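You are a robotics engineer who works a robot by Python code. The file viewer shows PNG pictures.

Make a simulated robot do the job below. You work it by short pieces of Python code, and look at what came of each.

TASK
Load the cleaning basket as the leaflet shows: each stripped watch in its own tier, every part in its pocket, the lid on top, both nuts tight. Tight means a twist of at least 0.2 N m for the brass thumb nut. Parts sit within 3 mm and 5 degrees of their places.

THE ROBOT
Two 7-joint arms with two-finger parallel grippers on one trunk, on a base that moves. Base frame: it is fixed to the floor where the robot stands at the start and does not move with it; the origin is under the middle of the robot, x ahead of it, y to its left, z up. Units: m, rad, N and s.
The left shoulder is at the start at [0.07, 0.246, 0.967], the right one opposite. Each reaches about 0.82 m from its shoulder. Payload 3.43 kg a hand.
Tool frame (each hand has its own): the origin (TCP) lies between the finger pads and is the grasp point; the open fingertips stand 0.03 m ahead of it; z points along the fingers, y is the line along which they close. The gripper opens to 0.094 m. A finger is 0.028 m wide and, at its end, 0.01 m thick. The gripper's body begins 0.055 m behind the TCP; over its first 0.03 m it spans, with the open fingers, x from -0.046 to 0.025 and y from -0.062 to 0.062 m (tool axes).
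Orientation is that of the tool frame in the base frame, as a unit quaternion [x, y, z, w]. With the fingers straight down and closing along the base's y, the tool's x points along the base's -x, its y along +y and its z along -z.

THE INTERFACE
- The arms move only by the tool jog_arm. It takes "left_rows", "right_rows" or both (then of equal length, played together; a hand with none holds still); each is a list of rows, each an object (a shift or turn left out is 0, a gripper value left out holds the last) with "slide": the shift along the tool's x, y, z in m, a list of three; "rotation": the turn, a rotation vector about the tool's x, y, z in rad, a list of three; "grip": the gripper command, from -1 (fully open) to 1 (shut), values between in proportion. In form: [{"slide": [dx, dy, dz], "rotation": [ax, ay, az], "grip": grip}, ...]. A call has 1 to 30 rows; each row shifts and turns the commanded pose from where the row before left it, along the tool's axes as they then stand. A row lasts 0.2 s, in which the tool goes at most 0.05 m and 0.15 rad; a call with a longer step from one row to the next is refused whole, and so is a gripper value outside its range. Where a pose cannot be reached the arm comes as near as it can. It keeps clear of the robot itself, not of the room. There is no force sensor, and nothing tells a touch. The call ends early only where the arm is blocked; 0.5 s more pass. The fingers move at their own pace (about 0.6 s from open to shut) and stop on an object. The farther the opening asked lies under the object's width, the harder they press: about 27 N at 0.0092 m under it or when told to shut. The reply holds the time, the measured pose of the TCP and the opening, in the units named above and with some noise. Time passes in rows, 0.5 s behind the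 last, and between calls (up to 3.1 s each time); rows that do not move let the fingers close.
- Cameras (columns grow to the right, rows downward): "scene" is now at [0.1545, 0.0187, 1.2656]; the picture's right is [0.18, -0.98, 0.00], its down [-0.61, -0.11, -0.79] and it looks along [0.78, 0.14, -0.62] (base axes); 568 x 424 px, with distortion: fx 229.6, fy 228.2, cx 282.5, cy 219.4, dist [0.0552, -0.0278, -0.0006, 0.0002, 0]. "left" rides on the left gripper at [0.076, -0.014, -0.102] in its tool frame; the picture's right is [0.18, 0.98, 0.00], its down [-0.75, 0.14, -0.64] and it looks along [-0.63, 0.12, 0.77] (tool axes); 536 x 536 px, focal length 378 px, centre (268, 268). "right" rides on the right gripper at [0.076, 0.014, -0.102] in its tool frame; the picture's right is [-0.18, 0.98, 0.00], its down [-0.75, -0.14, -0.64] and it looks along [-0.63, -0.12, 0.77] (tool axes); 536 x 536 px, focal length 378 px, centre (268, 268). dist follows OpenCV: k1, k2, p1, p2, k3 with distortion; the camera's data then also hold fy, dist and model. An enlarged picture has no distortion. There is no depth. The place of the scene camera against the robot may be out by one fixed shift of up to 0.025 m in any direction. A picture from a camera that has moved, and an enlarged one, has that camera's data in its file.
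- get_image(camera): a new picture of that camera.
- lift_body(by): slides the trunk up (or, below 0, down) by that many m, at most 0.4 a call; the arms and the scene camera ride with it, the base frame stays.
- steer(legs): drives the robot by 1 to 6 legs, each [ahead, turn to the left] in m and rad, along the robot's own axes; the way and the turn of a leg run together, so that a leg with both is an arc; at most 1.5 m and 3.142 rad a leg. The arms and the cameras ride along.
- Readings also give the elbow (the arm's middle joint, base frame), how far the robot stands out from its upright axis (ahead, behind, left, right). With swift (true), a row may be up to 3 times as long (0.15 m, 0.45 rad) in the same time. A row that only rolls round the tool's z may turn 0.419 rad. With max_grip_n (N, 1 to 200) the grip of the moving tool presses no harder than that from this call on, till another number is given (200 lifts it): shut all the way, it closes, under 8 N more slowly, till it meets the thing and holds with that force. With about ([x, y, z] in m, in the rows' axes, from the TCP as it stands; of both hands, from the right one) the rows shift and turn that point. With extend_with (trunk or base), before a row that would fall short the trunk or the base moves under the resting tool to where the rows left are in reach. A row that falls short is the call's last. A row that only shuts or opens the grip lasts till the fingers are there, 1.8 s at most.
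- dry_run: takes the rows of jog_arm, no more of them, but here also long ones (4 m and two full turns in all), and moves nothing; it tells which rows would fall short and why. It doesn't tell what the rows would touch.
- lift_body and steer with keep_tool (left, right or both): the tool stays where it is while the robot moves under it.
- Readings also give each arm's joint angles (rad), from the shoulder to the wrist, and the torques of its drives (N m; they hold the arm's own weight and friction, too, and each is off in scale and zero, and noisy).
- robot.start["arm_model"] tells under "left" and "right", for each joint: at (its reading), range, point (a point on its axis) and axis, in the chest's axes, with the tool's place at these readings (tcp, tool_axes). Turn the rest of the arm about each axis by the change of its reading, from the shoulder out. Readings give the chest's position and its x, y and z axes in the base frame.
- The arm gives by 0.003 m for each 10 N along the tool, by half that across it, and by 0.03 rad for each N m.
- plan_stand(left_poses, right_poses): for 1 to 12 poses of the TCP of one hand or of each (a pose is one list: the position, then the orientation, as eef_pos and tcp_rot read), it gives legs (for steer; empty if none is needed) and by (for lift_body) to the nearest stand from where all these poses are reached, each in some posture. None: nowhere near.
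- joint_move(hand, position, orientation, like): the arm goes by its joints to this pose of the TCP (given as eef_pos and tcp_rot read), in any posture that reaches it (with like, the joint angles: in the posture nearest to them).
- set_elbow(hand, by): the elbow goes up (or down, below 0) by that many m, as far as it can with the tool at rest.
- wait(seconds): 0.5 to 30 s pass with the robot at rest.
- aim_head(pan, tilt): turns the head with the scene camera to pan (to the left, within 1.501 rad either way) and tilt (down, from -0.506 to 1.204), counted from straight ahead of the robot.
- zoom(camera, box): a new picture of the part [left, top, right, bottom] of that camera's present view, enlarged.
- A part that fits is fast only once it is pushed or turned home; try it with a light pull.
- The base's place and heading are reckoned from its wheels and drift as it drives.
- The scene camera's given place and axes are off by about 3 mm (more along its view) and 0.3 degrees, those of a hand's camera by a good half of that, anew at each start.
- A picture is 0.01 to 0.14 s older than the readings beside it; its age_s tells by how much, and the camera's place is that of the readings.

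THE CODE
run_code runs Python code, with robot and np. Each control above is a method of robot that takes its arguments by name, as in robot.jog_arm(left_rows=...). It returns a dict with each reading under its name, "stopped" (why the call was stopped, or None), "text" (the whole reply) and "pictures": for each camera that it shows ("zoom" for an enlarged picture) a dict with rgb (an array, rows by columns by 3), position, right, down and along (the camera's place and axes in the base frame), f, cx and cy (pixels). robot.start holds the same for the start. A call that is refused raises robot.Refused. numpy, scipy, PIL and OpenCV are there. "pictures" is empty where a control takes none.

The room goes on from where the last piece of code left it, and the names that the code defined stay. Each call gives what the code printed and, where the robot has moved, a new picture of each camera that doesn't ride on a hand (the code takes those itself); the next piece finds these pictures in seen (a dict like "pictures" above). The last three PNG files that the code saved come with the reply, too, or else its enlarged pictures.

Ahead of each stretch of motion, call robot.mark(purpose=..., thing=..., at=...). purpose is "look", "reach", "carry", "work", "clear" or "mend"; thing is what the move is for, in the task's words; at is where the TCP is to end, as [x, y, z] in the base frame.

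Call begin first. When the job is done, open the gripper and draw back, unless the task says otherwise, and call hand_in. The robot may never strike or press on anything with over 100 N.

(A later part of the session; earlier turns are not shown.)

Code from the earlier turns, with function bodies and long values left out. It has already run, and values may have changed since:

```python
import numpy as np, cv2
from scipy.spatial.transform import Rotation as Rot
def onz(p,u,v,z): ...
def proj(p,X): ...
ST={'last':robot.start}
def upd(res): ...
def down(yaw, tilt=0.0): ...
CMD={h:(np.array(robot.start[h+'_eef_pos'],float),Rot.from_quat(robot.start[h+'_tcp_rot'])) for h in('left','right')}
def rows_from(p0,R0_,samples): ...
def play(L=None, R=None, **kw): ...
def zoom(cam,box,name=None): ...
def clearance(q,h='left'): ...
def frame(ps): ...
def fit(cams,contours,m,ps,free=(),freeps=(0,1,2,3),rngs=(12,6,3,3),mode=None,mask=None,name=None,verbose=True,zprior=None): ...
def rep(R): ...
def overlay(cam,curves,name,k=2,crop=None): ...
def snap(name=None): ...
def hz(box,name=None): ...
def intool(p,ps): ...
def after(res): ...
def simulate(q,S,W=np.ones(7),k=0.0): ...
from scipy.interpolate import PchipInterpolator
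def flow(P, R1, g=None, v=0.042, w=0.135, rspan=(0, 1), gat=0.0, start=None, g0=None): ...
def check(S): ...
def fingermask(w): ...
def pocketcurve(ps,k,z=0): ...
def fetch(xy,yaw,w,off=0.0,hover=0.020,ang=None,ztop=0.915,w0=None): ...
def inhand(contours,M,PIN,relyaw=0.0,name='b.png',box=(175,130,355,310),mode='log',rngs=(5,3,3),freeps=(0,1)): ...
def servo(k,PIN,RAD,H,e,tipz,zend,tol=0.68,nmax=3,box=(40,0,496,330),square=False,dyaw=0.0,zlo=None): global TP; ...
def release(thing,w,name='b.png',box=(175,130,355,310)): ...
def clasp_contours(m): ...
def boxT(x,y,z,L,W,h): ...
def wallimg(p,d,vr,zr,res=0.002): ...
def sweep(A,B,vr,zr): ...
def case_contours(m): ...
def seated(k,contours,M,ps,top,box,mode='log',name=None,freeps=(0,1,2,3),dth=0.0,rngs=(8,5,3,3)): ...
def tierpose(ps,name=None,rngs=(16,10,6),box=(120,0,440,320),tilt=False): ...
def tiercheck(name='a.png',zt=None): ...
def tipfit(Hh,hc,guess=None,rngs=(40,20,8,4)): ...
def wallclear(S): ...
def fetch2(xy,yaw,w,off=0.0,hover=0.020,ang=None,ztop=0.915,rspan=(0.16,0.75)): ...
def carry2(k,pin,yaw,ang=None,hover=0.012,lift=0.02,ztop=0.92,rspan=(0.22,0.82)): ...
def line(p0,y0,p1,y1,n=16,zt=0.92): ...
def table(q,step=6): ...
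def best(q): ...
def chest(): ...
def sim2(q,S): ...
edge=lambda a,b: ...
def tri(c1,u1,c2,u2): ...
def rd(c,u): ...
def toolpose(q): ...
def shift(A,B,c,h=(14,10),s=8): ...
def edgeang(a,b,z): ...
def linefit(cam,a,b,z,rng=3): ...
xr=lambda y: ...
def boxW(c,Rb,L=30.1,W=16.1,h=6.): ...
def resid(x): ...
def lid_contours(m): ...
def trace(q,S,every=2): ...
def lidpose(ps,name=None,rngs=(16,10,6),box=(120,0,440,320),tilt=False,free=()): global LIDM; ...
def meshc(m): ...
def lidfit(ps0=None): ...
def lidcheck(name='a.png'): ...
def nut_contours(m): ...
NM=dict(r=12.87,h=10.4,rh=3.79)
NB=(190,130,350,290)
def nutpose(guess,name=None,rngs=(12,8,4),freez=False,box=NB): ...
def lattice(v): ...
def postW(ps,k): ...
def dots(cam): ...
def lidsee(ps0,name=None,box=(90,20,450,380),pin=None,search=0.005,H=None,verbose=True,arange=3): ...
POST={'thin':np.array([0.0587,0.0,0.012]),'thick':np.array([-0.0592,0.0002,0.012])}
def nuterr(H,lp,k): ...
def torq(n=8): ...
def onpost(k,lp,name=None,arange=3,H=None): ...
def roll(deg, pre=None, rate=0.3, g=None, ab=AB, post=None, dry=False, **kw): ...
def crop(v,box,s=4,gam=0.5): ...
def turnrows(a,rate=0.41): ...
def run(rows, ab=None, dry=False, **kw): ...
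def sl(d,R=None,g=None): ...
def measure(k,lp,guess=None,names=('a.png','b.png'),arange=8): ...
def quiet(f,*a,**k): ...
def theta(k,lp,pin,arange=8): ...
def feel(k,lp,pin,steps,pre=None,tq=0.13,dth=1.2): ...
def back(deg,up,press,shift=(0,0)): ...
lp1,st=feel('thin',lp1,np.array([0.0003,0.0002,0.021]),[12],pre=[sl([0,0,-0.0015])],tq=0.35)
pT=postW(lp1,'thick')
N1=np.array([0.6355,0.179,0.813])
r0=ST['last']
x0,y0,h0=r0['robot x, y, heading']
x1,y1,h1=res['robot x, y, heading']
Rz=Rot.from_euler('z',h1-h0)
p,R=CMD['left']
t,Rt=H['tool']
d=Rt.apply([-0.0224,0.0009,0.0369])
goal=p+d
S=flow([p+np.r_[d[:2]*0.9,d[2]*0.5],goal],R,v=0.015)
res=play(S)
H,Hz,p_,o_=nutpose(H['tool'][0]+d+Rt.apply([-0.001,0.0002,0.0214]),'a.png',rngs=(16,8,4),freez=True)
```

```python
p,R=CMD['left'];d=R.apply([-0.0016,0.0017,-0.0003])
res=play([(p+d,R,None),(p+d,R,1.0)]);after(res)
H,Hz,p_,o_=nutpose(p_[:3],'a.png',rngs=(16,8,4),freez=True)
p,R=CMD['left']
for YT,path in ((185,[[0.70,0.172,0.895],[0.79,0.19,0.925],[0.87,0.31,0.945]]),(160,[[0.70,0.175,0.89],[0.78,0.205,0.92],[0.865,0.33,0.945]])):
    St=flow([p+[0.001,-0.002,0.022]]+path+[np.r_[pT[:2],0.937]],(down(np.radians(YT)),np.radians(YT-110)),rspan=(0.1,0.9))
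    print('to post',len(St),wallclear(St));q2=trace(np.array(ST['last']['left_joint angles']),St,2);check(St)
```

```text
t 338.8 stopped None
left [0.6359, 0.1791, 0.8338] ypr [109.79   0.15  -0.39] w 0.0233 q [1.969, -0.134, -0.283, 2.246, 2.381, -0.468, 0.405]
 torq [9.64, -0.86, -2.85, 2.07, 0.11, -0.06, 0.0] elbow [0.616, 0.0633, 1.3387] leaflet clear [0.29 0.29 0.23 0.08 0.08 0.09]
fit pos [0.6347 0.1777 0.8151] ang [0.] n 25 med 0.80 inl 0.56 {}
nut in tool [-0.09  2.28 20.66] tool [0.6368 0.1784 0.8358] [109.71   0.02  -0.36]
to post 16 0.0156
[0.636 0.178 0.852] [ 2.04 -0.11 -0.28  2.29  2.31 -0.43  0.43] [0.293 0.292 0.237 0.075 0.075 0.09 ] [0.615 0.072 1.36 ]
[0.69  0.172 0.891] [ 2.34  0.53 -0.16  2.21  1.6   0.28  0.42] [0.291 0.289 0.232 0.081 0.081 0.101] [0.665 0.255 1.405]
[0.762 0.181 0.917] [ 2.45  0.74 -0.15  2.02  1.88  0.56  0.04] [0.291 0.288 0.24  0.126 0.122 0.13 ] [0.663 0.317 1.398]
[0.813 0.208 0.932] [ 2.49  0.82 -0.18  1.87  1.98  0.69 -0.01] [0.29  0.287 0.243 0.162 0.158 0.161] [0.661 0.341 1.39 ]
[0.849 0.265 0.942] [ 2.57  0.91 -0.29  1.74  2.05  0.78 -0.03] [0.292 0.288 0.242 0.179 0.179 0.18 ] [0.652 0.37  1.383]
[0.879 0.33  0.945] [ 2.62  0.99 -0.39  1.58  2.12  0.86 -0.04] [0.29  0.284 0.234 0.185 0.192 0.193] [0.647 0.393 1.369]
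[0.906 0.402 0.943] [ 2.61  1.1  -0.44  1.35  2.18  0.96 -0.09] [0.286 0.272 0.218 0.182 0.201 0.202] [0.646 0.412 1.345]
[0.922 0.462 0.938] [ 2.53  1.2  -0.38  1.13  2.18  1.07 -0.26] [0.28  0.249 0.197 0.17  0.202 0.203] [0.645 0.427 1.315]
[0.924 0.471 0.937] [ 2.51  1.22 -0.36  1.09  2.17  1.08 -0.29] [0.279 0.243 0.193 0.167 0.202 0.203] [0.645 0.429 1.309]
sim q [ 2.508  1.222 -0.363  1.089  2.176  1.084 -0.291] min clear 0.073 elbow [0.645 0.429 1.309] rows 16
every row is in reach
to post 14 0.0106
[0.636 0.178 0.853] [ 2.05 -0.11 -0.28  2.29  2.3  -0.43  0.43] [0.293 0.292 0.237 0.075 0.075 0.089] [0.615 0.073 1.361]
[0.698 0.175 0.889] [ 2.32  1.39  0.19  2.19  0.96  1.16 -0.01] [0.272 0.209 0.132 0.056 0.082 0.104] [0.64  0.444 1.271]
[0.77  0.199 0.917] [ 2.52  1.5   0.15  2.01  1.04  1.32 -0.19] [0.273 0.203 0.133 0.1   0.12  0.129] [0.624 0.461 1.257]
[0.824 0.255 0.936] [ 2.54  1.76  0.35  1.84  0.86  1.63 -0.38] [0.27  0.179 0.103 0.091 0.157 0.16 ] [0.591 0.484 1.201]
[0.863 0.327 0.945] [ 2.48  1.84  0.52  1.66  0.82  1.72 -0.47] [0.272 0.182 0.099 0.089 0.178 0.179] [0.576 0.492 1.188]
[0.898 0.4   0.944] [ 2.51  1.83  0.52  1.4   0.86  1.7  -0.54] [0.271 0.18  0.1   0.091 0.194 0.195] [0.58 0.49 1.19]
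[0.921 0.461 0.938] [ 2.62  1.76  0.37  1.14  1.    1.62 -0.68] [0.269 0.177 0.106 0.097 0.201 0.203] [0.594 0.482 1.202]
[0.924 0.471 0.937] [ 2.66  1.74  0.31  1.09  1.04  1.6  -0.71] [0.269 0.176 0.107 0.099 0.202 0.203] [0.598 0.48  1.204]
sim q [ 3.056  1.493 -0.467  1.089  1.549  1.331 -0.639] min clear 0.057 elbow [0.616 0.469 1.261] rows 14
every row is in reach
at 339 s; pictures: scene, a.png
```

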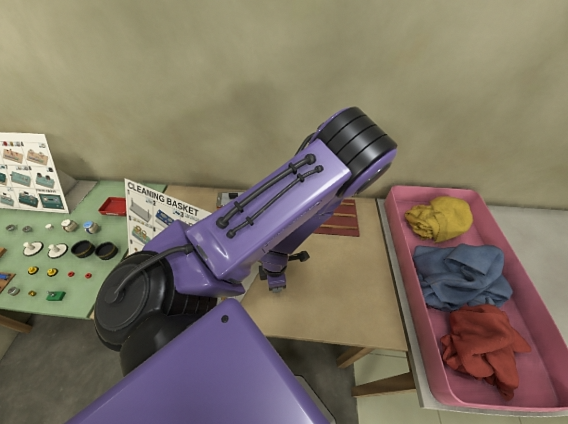

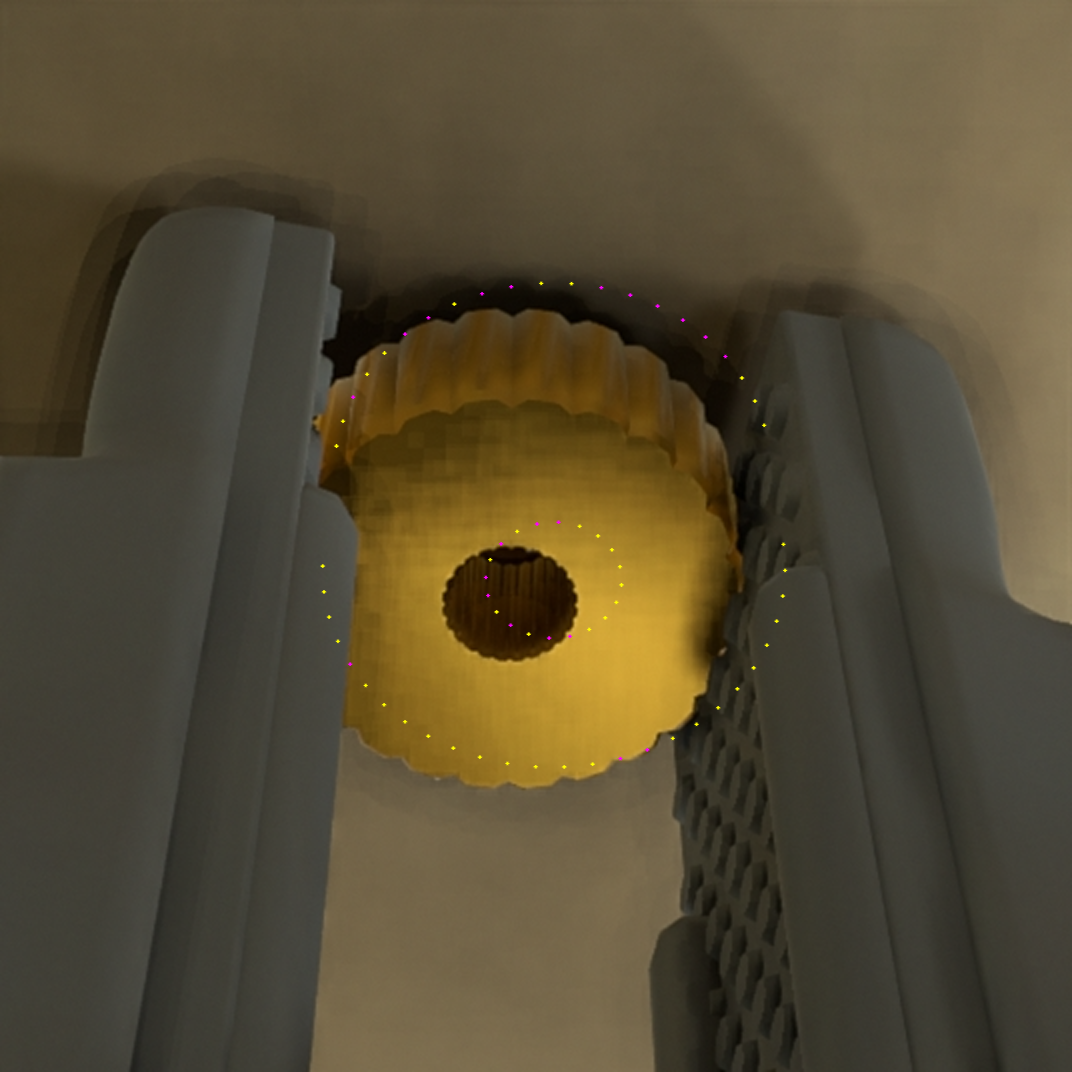

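```python
def nutin(guess,name=None,freez=False,rngs=(10,6,4)):
    H=snap();Hz=hz(NB);t,R=Hz['tool'] if 'tool' in Hz else H['tool'];mk=fingermask(ST['last']['left_width'])
    p,_=fit([Hz],nut_contours,NM,np.r_[t+R.apply(guess),0],freeps=(0,1),rngs=rngs,mode='log',mask=mk,verbose=False)
    p,_=fit([Hz],nut_contours,NM,p,freeps=(0,1,2) if freez else (0,1),rngs=(4,3),mode='log',mask=mk,name=name)
    o_=intool(Hz,p)[0];print('nut in tool',(o_*1000).round(2));return H,Hz,o_
H,Hz,o_=nutin([-0.0015,0.0002,0.0212],'a.png',True)
def fine(S,n=8):
    p,R=CMD['left'];out=[]
    for q,Q,g in S:
        r=(R.inv()*Q).as_rotvec()
        for k in np.arange(1,n+1)/n: out.append((p+(q-p)*k,R*Rot.from_rotvec(r*k),g))
        p,R=q,Q
    return out
p,R=CMD['left'];q0=np.array(ST['last']['left_joint angles'])
for YT,path,rs in ((185,[[0.70,0.172,0.895],[0.79,0.19,0.925],[0.87,0.31,0.945]],(0.1,0.9)),(185,[[0.70,0.172,0.89],[0.79,0.20,0.925],[0.87,0.32,0.945]],(0.5,0.97))):
    St=flow([p+[0.001,-0.002,0.022]]+path+[np.r_[pT[:2],0.937]],(down(np.radians(YT)),np.radians(YT-110)),rspan=rs)
    print('to post',len(St),wallclear(St));q2=trace(q0,fine(St),12)
```

```text
fit pos [0.6359 0.1804 0.8148] ang [0.] n 51 med 0.28 inl 0.92 {}
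nut in tool [-2.21  0.23 20.95]
to post 16 0.0156
[0.636 0.179 0.837] [ 1.98 -0.12 -0.28  2.25  2.36 -0.46  0.41] [0.289 0.286 0.226 0.075 0.075 0.092] [0.618 0.067 1.342]
[0.648 0.176 0.867] [ 2.12 -0.05 -0.28  2.29  2.17 -0.35  0.47] [0.296 0.296 0.245 0.074 0.074 0.09 ] [0.62  0.091 1.38 ]
[0.695 0.172 0.893] [ 2.34  0.49 -0.18  2.2   1.73  0.23  0.34] [0.292 0.29  0.237 0.083 0.083 0.102] [0.663 0.244 1.409]
[0.749 0.178 0.913] [ 2.43  0.69 -0.16  2.06  1.89  0.49  0.06] [0.292 0.289 0.241 0.116 0.112 0.123] [0.663 0.303 1.402]
[0.794 0.193 0.926] [ 2.46  0.77 -0.16  1.93  1.98  0.63 -0.01] [0.291 0.288 0.244 0.149 0.145 0.149] [0.662 0.326 1.395]
[0.825 0.224 0.935] [ 2.51  0.83 -0.22  1.83  2.04  0.7  -0.03] [0.291 0.288 0.245 0.169 0.166 0.168] [0.658 0.346 1.39 ]
[0.851 0.269 0.943] [ 2.57  0.9  -0.31  1.73  2.09  0.77 -0.04] [0.292 0.288 0.243 0.18  0.18  0.181] [0.652 0.368 1.384]
[0.874 0.318 0.945] [ 2.61  0.96 -0.38  1.61  2.14  0.83 -0.05] [0.291 0.286 0.238 0.185 0.19  0.19 ] [0.648 0.386 1.374]
[0.895 0.37  0.944] [ 2.61  1.03 -0.43  1.46  2.18  0.9  -0.07] [0.288 0.279 0.228 0.185 0.198 0.199] [0.647 0.401 1.359]
[0.913 0.425 0.942] [ 2.58  1.12 -0.43  1.27  2.21  0.99 -0.16] [0.284 0.265 0.212 0.18  0.202 0.203] [0.647 0.416 1.336]
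[0.923 0.463 0.938] [ 2.52  1.2  -0.39  1.12  2.2   1.06 -0.27] [0.28  0.249 0.198 0.171 0.202 0.203] [0.647 0.425 1.316]
[0.924 0.471 0.937] [ 2.5   1.21 -0.37  1.09  2.2   1.08 -0.3 ] [0.279 0.244 0.194 0.169 0.202 0.203] [0.647 0.427 1.311]
to post 19 0.0156
[0.636 0.179 0.837] [ 1.98 -0.12 -0.28  2.25  2.36 -0.46  0.41] [0.289 0.286 0.226 0.075 0.075 0.093] [0.618 0.067 1.342]
[0.649 0.176 0.866] [ 2.12 -0.05 -0.28  2.28  2.16 -0.34  0.47] [0.295 0.295 0.244 0.074 0.074 0.091] [0.621 0.092 1.38 ]
[0.699 0.173 0.89 ] [ 2.22  0.09 -0.3   2.18  1.38 -0.22  1.07] [0.297 0.299 0.255 0.084 0.084 0.106] [0.632 0.133 1.406]
[0.752 0.183 0.911] [ 2.19 -0.02 -0.46  2.06  1.25 -0.49  1.35] [0.299 0.301 0.267 0.115 0.112 0.123] [0.619 0.108 1.401]
[0.801 0.209 0.928] [ 2.15  0.01 -0.58  1.91  1.18 -0.66  1.46] [0.296 0.295 0.265 0.153 0.146 0.15 ] [0.631 0.116 1.392]
[0.835 0.252 0.938] [ 2.12  0.1  -0.68  1.8   1.15 -0.76  1.53] [0.29  0.287 0.258 0.176 0.168 0.17 ] [0.649 0.138 1.384]
[0.854 0.288 0.943] [ 2.09  0.18 -0.75  1.71  1.16 -0.83  1.69] [0.285 0.279 0.252 0.187 0.179 0.18 ] [0.662 0.156 1.375]
[0.868 0.317 0.945] [ 2.06  0.24 -0.8   1.64  1.18 -0.89  1.86] [0.28  0.271 0.247 0.193 0.185 0.186] [0.672 0.171 1.365]
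[0.88  0.342 0.945] [ 2.02  0.29 -0.84  1.56  1.2  -0.94  2.04] [0.275 0.262 0.242 0.197 0.191 0.191] [0.681 0.185 1.354]
[0.891 0.368 0.945] [ 1.98  0.36 -0.87  1.48  1.21 -0.99  2.23] [0.271 0.253 0.237 0.199 0.195 0.196] [0.688 0.2   1.342]
[0.902 0.397 0.944] [ 1.94  0.43 -0.9   1.38  1.23 -1.05  2.42] [0.266 0.242 0.231 0.201 0.199 0.2  ] [0.695 0.219 1.33 ]
[0.914 0.431 0.941] [ 1.89  0.52 -0.91  1.26  1.24 -1.11  2.62] [0.26  0.229 0.221 0.199 0.201 0.202] [0.702 0.245 1.313]
[0.922 0.463 0.938] [ 1.84  0.62 -0.91  1.13  1.24 -1.16  2.74] [0.255 0.217 0.209 0.194 0.202 0.203] [0.705 0.27  1.296]
[0.924 0.471 0.937] [ 1.83  0.65 -0.91  1.09  1.24 -1.18  2.75] [0.254 0.214 0.206 0.192 0.202 0.203] [0.705 0.278 1.292]
at 339 s; pictures: a.png
```

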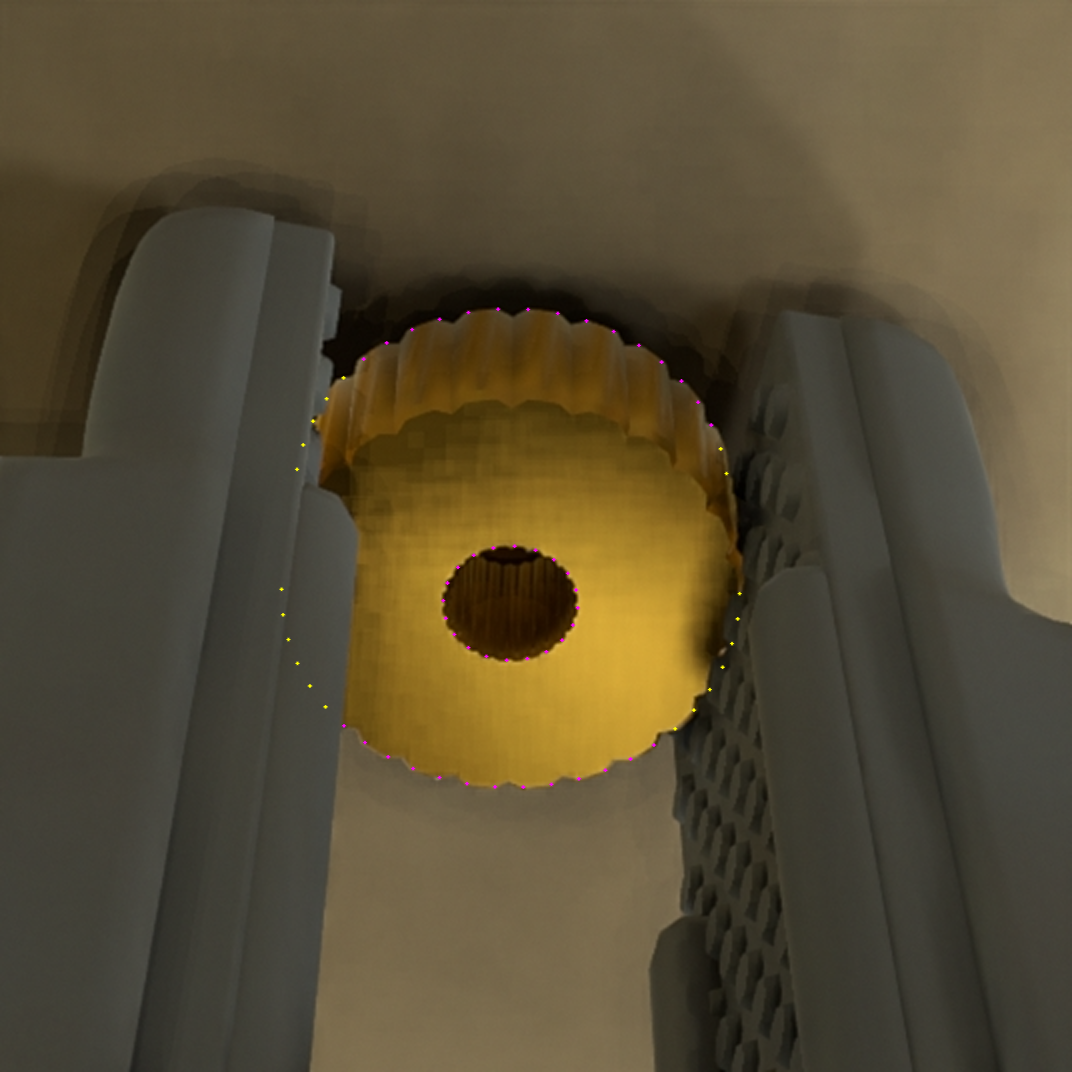

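```python
def stats(S):
    q=q0.copy();m6=9;mc=9;ey=-9
    for s in fine(S,5):
        q,mn,el=simulate(q,[s]);m6=min(m6,-q[5]);mc=min(mc,mn)
    return 'min -q6 %.2f clear %.3f'%(m6,mc),q,el
p,R=CMD['left']
cands={}
for nm,first,path,y1 in (('a',[0.004,-0.001,0.016],[[0.70,0.175,0.872],[0.78,0.205,0.91]],110),('b',[0.004,-0.001,0.016],[[0.70,0.172,0.875],[0.78,0.205,0.91]],100),('c',[0.004,-0.001,0.016],[[0.70,0.168,0.875],[0.78,0.205,0.91]],92)):
    Sa=flow([p+first]+path,down(np.radians(y1)),v=0.035,rspan=(0.05,0.8))
    print(nm,len(Sa),stats(Sa));cands[nm]=Sa
```

```text
a 8 ('min -q6 0.10 clear 0.073', array([ 2.136,  0.014, -0.537,  1.963,  1.249, -0.577,  1.362]), array([0.632, 0.114, 1.387]))
b 8 ('min -q6 0.18 clear 0.074', array([ 2.13 ,  0.005, -0.543,  1.963,  1.268, -0.587,  1.181]), array([0.631, 0.111, 1.386]))
c 8 ('min -q6 0.22 clear 0.074', array([ 2.128,  0.001, -0.546,  1.963,  1.274, -0.591,  1.039]), array([0.631, 0.11 , 1.386]))
at 339 s; pictures: none, as the robot has not moved
```

```python
p,R=CMD['left'];YT=145
def carry(y1,first,path):
    S=flow([p+first]+path+[np.r_[pT[:2]+[0.0015,0.0005],0.937]],R,v=0.036)
    X=np.array([p]+[s[0] for s in S]);u=np.cumsum(np.linalg.norm(np.diff(X,axis=0),axis=1));u/=u[-1]
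    f=PchipInterpolator([0,0.25,0.36,1],[110,y1,y1,YT])
    return [(s[0],down(np.radians(float(f(k)))),None) for s,k in zip(S,u)]
for y1,first,path in ((100,[0.001,-0.002,0.022],[[0.70,0.17,0.895],[0.79,0.20,0.925],[0.87,0.32,0.945]]),(95,[0.001,-0.002,0.022],[[0.70,0.17,0.895],[0.79,0.20,0.925],[0.87,0.32,0.945]]),(100,[0.001,-0.002,0.03],[[0.69,0.168,0.905],[0.79,0.20,0.935],[0.87,0.32,0.945]])):
    St=carry(y1,first,path);print(len(St),stats(St),wallclear(St),max(np.linalg.norm(r['rotation']) for r in rows_from(p,R,St)))
```

```text
17 ('min -q6 0.23 clear 0.074', array([ 1.835,  0.657, -0.898,  1.077,  1.215, -1.172,  2.06 ]), array([0.704, 0.281, 1.292])) 0.0156 0.13389409747822828
17 ('min -q6 0.29 clear 0.074', array([ 1.823,  0.65 , -0.909,  1.077,  1.241, -1.182,  2.056]), array([0.705, 0.279, 1.291])) 0.0156 0.14877121942025343
17 ('min -q6 0.22 clear 0.074', array([ 1.838,  0.659, -0.896,  1.077,  1.209, -1.17 ,  2.061]), array([0.704, 0.281, 1.293])) 0.0156 0.13377213361939733
at 339 s; pictures: none, as the robot has not moved
```

```python
St=carry(97,[0.001,-0.002,0.022],[[0.70,0.17,0.895],[0.79,0.20,0.925],[0.87,0.32,0.945]])
print(max(np.linalg.norm(r['rotation']) for r in rows_from(*CMD['left'],St)),robot.dry_run(left_rows=rows_from(*CMD['left'],St))['text'])
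robot.mark(purpose='carry',thing='brass thumb nut',at=[0.924,0.471,0.895])
res=play(St);after(res);print(res["left joints allow a turn about the tool's z of"])
H,Hz,o_=nutin(o_,None,True);NIN1=o_.copy()
H,lp2=lidsee(np.r_[lp1[:2]+[0.001,0],0.857,lp1[3]],'a.png',pin=o_,H=H,arange=3)
overlay(Hz,[postW(lp2,'thick')[None]],'b.png')
```

```text
0.1428203706434434 every row is in reach
t 342.6 stopped None
left [0.9244, 0.4705, 0.9392] ypr [144.83   0.44  -0.14] w 0.0233 q [1.861, 0.651, -0.902, 1.1, 1.204, -1.159, 2.047]
 torq [9.34, -4.41, -6.06, -7.17, 0.09, 0.07, 0.03] elbow [0.7032, 0.2788, 1.2982] leaflet clear [0.25 0.22 0.21 0.19 0.2  0.2 ]
[5.934, -0.873]
fit pos [0.924  0.4707 0.918 ] ang [0.] n 49 med 0.37 inl 0.73 {}
nut in tool [-2.18  0.23 21.16]
dots 315 lead 0.0 med 0.03 lid [0.9393 0.415  0.858 ] [14.96 -0.01 -0.18]
at 343 s; pictures: scene, a.png, b.png
```

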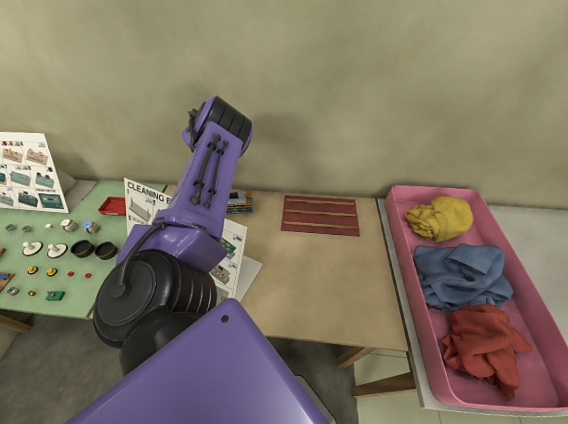

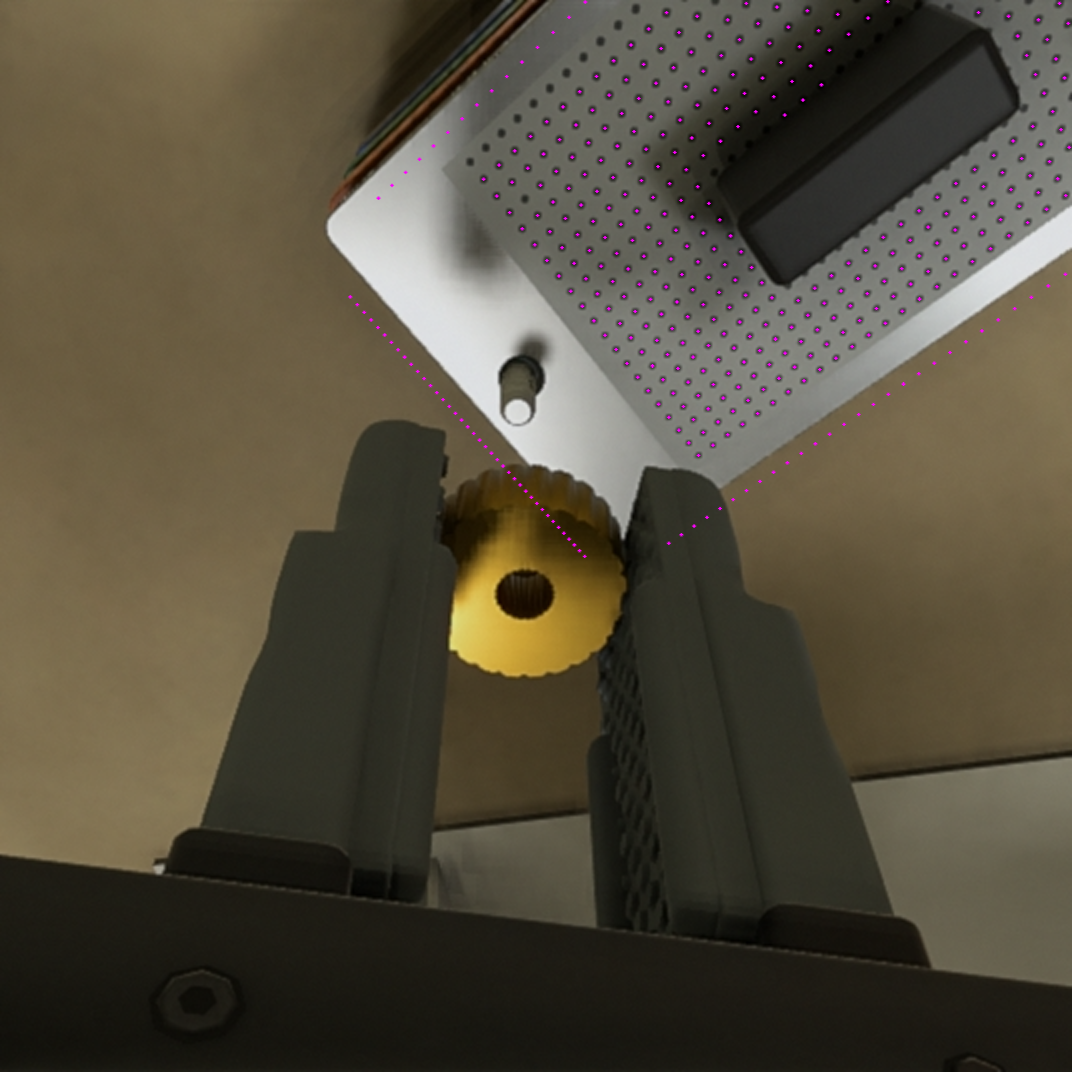

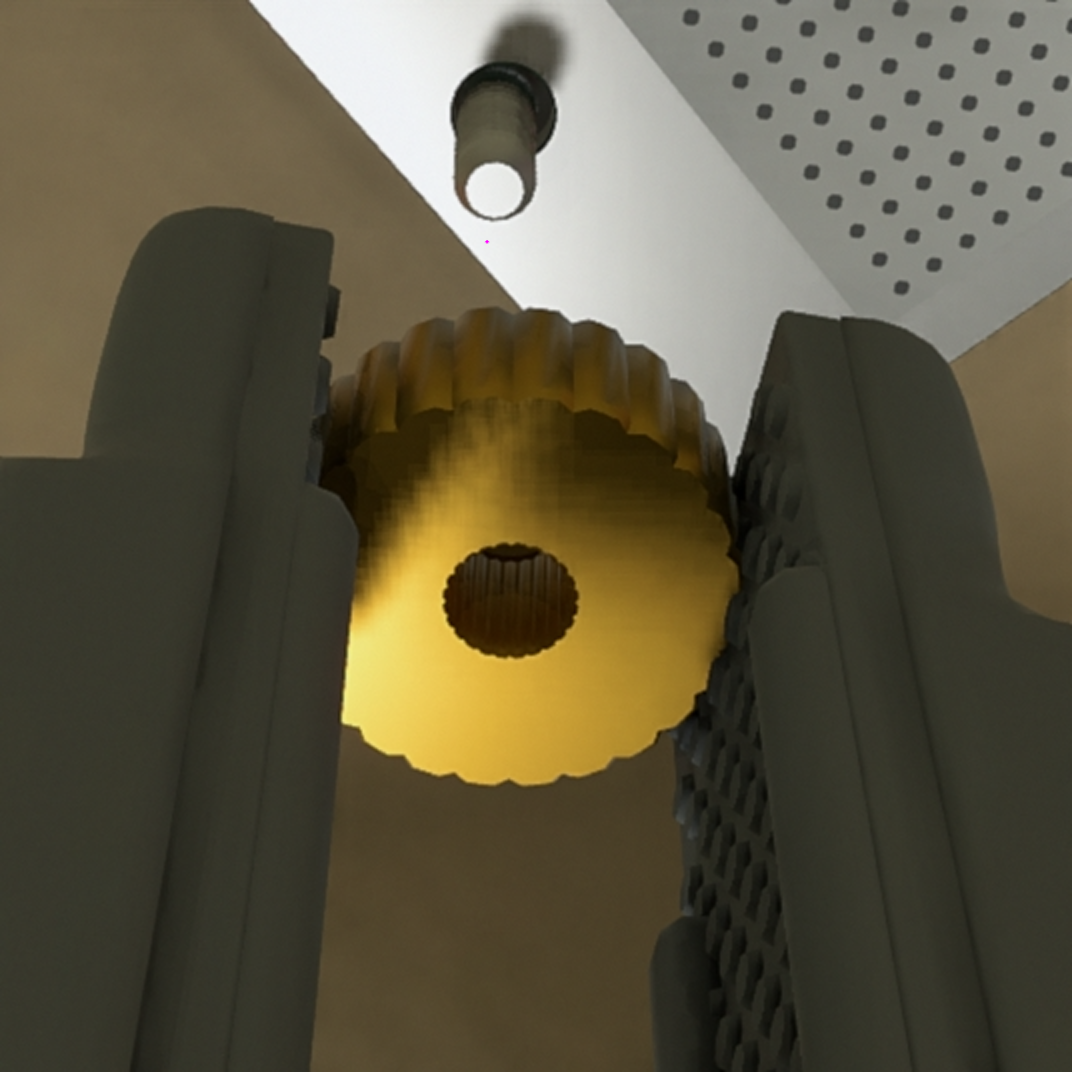

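```python
tip=onz(Hz,(494.5+.5)/2-.5,(190+.5)/2-.5,0.870);print(tip)
Ro=frame(np.r_[lp2[:4]])[1];p0=np.r_[(tip-Ro@POST['thick'])[:2],0.858,lp2[3]]
H,lp2=lidsee(p0,'a.png',pin=o_,H=H,arange=3);print(postW(lp2,'thick'))
Ht=hz([244,138,284,178]);Ht['tool']=Ht.get('tool')
# the post's tip against the lid's dots, both in the tool frame
t,R=H['tool'];q=R.inv().apply(postW(lp2,'thick')-t);print('post by lid, in tool',(q*1000).round(2))
tt,RR=Ht['tool'];X=tt+RR.apply(q);a=np.linspace(0,2*np.pi,40)
overlay(Ht,[X[None],X+0.002*np.c_[np.cos(a),np.sin(a),0*a],X+[0,0,-0.012]+0.003*np.c_[np.cos(a),np.sin(a),0*a]],'b.png')
```

```text
[0.9276 0.4702 0.87  ]
dots 328 lead 2.3 med 0.03 lid [0.943  0.4129 0.858 ] [14.96 -0.01 -0.18]
[0.9279 0.4702 0.8698]
post by lid, in tool [ 0.88 -1.62 69.41]
at 343 s; pictures: a.png, b.png
```

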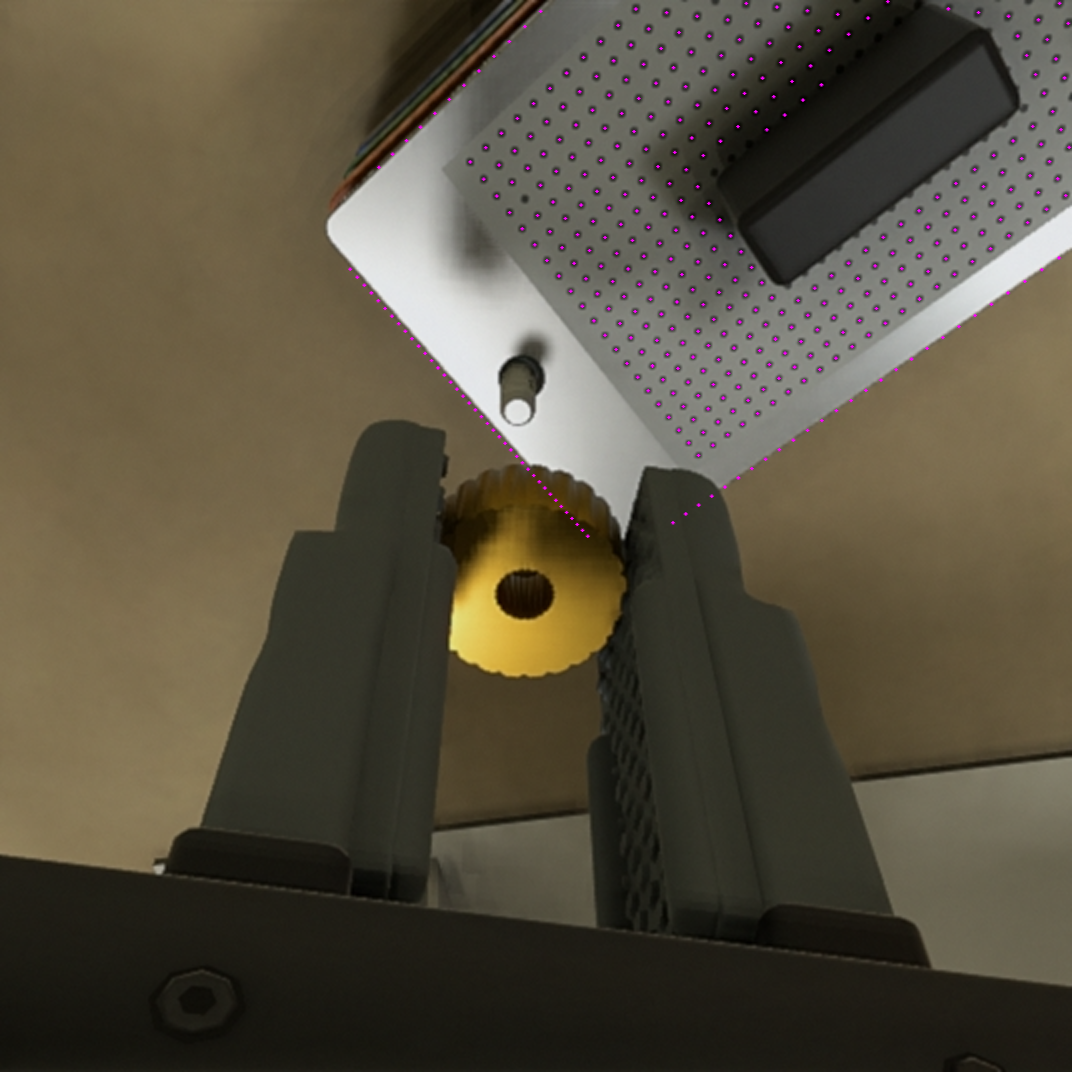

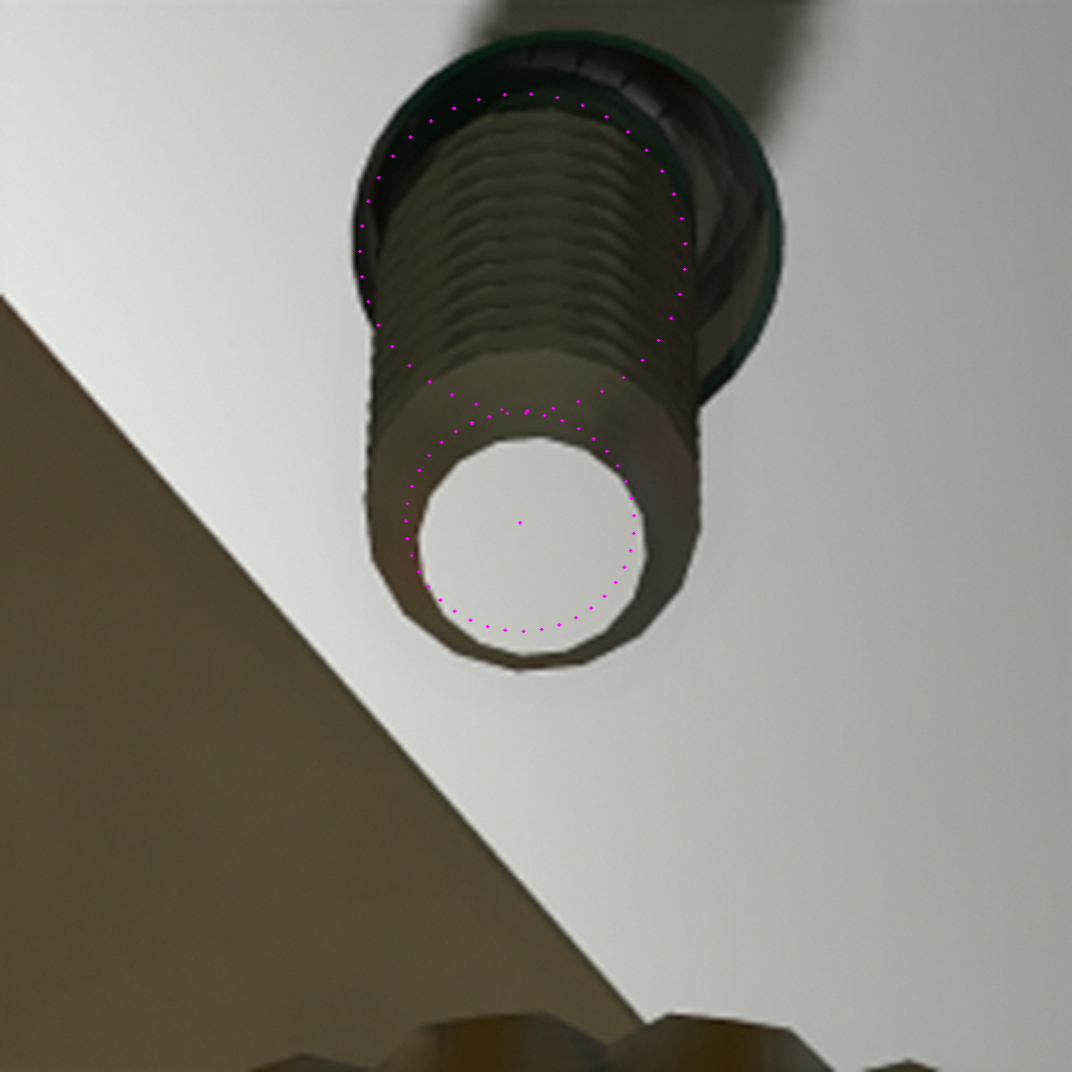

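```python
WANT=np.array([-0.00118,-0.00022])
p,R=CMD['left'];t,Rt=H['tool'];d=Rt.apply(np.r_[q[:2]-WANT,0.0318])
S=flow([p+np.r_[d[:2],d[2]*0.6],p+d],R,v=0.016);print(len(S),wallclear(S))
res=play(S);after(res)
def postin(k,lp,pin,want,name=None,arange=3):
    H=snap();t,R=H['tool'];Ro=frame(np.r_[lp[:4]])[1];p0=np.r_[(t+R.apply(want)-Ro@POST[k])[:2],lp[2:4]]
    H,lp=lidsee(p0,name,pin=pin,H=H,arange=arange);t,R=H['tool'];q=R.inv().apply(postW(lp,k)-t);print('post in tool',(q*1000).round(2),'CMD-act',CMD['left'][0]-t)
    return H,lp,q
H,lp2,q=postin('thick',lp2,NIN1,np.r_[WANT,0.037],'a.png')
```

```text
5 0.0129
t 344.1 stopped None
left [0.9294, 0.4695, 0.9059] ypr [144.83   0.44  -0.14] w 0.0233 q [1.758, 0.693, -0.82, 1.016, 1.201, -1.129, 2.061]
 torq [9.48, -2.51, -5.27, -7.06, 0.08, 0.06, 0.03] elbow [0.7047, 0.2856, 1.271] leaflet clear [0.25 0.2  0.19 0.18 0.21 0.21]
dots 307 lead 1.4 med 0.03 lid [0.9421 0.4141 0.8578] [14.95 -0.16 -0.12]
post in tool [-2.04  0.02 36.87] CMD-act [-0.0001  0.001  -0.0013]
at 344 s; pictures: scene, a.png
```

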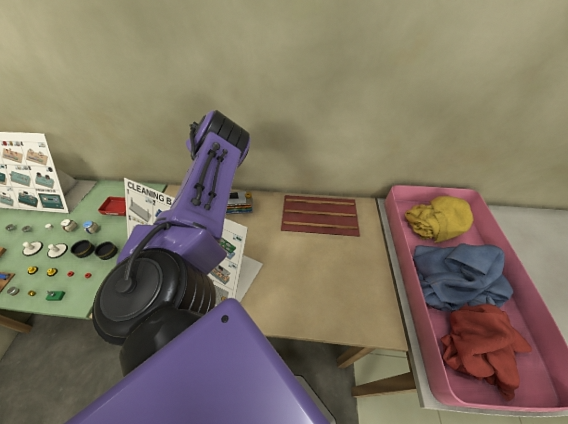

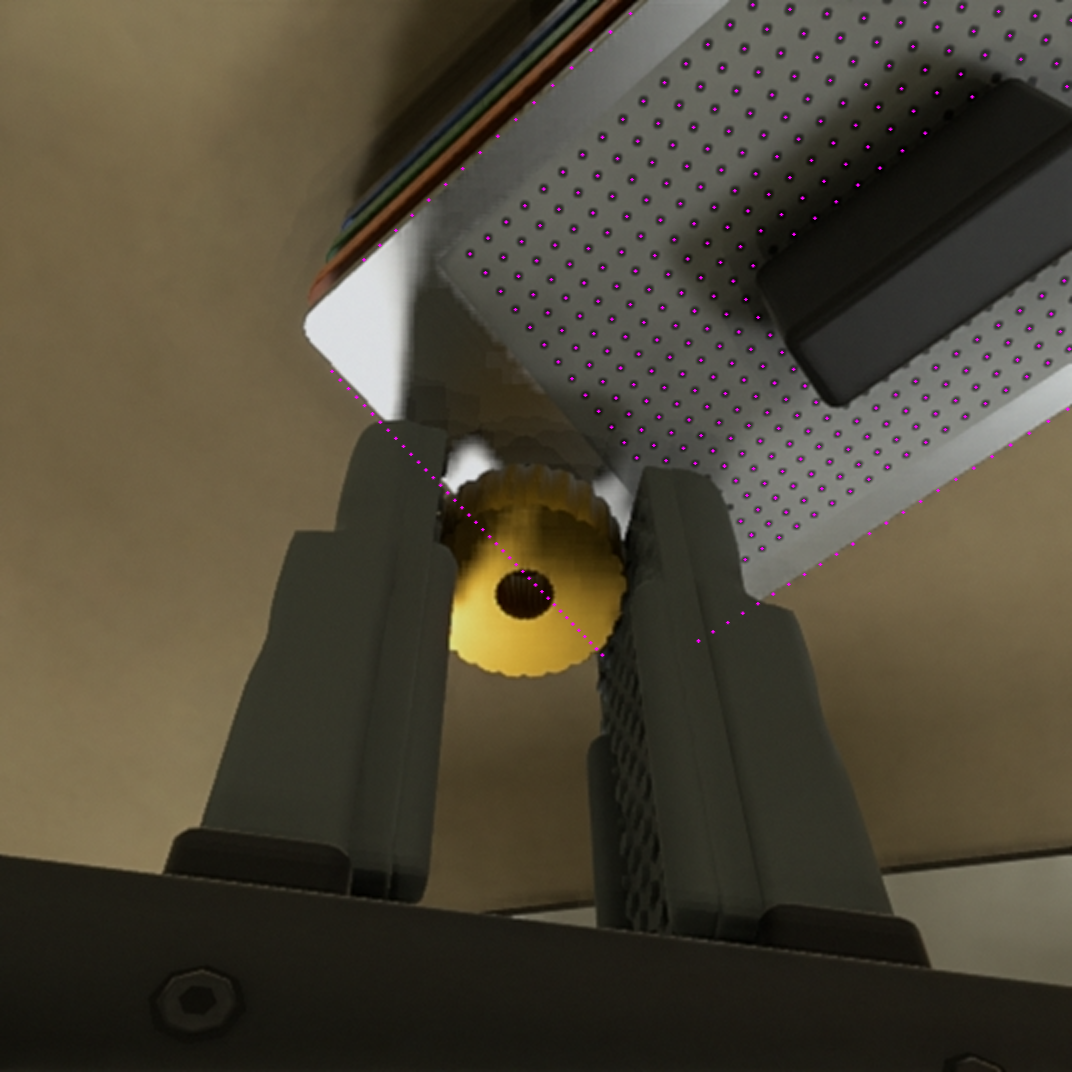

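```python
p,R=CMD['left'];t,Rt=H['tool'];dl=Rt.apply(np.r_[q[:2]-WANT,0]);dl[2]=0
S=[(p+dl+[0,0,-z],R,None) for z in (0.0008,0.004,0.008,0.011,0.0125)]
res=play(S);after(res)
H,lp2,q=postin('thick',lp2,NIN1,np.r_[WANT,0.026],'a.png')
H_,Hz,o_=nutin(NIN1,None)
HB1=[248,202,284,238];Hq=hz(HB1,'b.png')
```

```text
t 345.3 stopped None
left [0.9276, 0.4708, 0.8954] ypr [144.72   0.18  -0.18] w 0.0233 q [1.724, 0.703, -0.794, 0.997, 1.201, -1.115, 2.061]
 torq [9.59, -3.18, -4.07, -7.56, 0.27, 0.16, 0.03] elbow [0.7045, 0.2878, 1.2638] leaflet clear [0.25 0.19 0.18 0.17 0.2  0.22]
dots 290 lead 1.9 med 0.03 lid [0.9443 0.4141 0.8572] [14.77 -0.11 -0.1 ]
post in tool [-0.49 -0.22 25.83] CMD-act [-0.002   0.0006 -0.0022]
fit pos [0.9277 0.472  0.8738] ang [0.] n 49 med 0.35 inl 0.69 {}
nut in tool [-2.21  0.25 21.16]
at 345 s; pictures: scene, a.png, b.png
```

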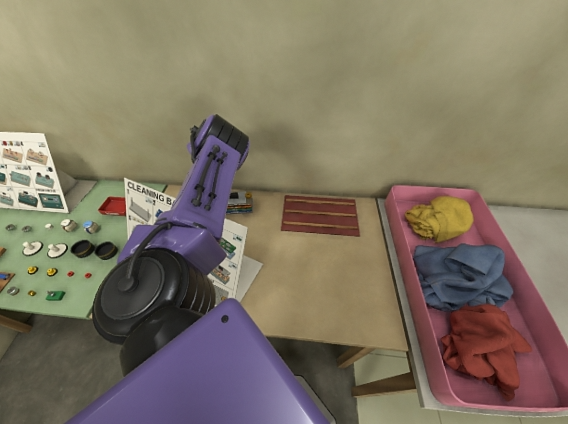

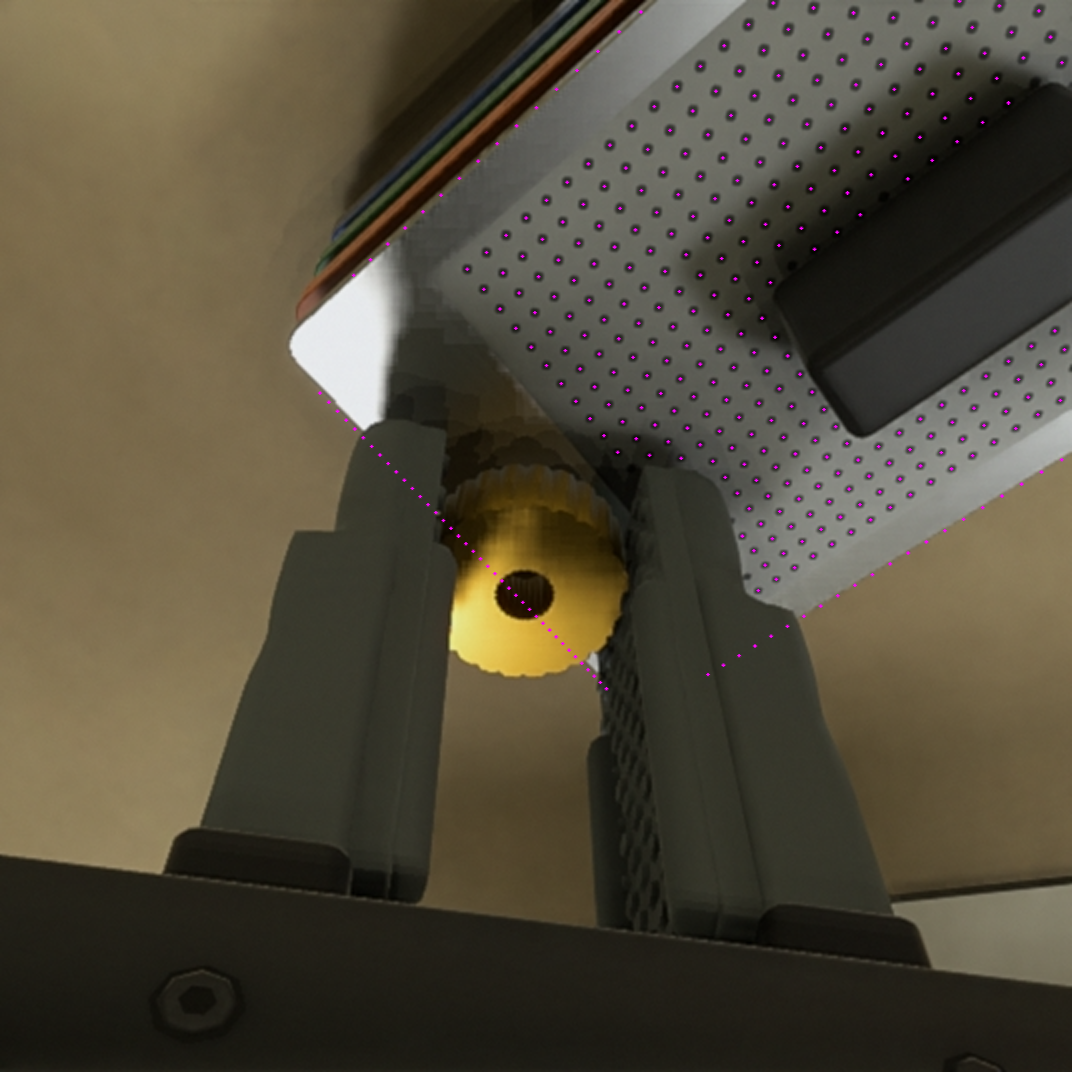

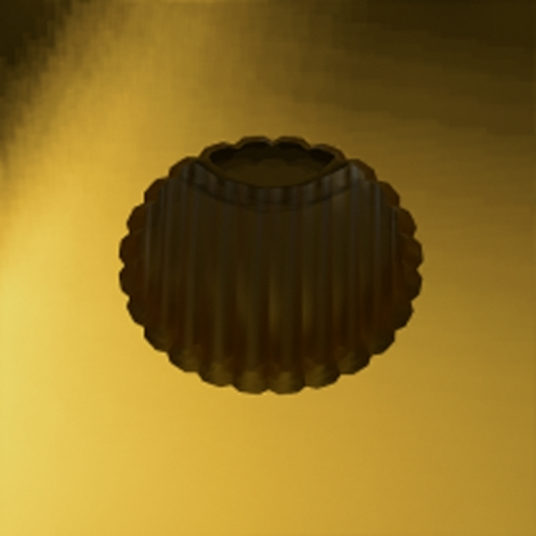

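```python
AB=np.array([-0.0007,0.0005,0])
robot.mark(purpose='work',thing='brass thumb nut',at=[0.928,0.471,0.892])
p,R=CMD['left'];Sr=[(p,R*Rot.from_rotvec([0,0,a]),None) for a in np.radians(np.arange(5,306,10))]
trace(np.array(ST['last']['left_joint angles']),Sr,10)
rows=[sl([0.0003,-0.0002,-0.0008])]+turnrows(np.radians(305))
print(robot.dry_run(left_rows=rows)['text'])
res=run(rows);print(res["left joints allow a turn about the tool's z of"],clearance(np.array(res['left_joint angles']))[0].round(2))
H,lp2,q=postin('thick',lp2,NIN1,np.r_[-0.0007,-0.0002,0.025],'a.png',arange=6)
Hq=hz(HB1,'b.png')
```

```text
[0.928 0.472 0.893] [ 1.72  0.71 -0.78  0.99  1.19 -1.12  1.98] [0.246 0.189 0.176 0.17  0.205 0.216] [0.707 0.293 1.261]
[0.928 0.472 0.893] [ 1.8   0.78 -0.68  0.99  0.95 -1.04  0.29] [0.251 0.2   0.182 0.171 0.205 0.178] [0.703 0.312 1.274]
[0.928 0.472 0.893] [ 1.93  0.9  -0.52  0.99  0.58 -0.97 -1.33] [0.257 0.212 0.184 0.168 0.205 0.171] [0.694 0.342 1.287]
[0.928 0.472 0.893] [ 2.06  1.07 -0.32  0.99  0.09 -0.96 -2.86] [0.264 0.217 0.177 0.159 0.205 0.216] [0.678 0.384 1.289]
every row is in reach
wall 0.0132 rows 15 end yaw [-160.    0.    0.]
t 348.9 stopped None
left [0.9269, 0.4718, 0.8947] ypr [-159.85    0.25   -0.07] w 0.0232 q [2.042, 1.073, -0.3, 0.977, 0.087, -0.951, -2.857]
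 torq [8.3, -8.91, 2.96, -7.0, 0.39, 0.03, -0.05]
[0.524, -6.283] [0.27 0.22 0.18 0.16 0.2  0.21]
dots 213 lead 2.1 med 0.04 lid [0.942  0.4137 0.8586] [14.86 -0.04 -0.04]
post in tool [-0.41  0.07 24.68] CMD-act [ 0.0002  0.001  -0.0034]
at 349 s; pictures: scene, a.png, b.png
```

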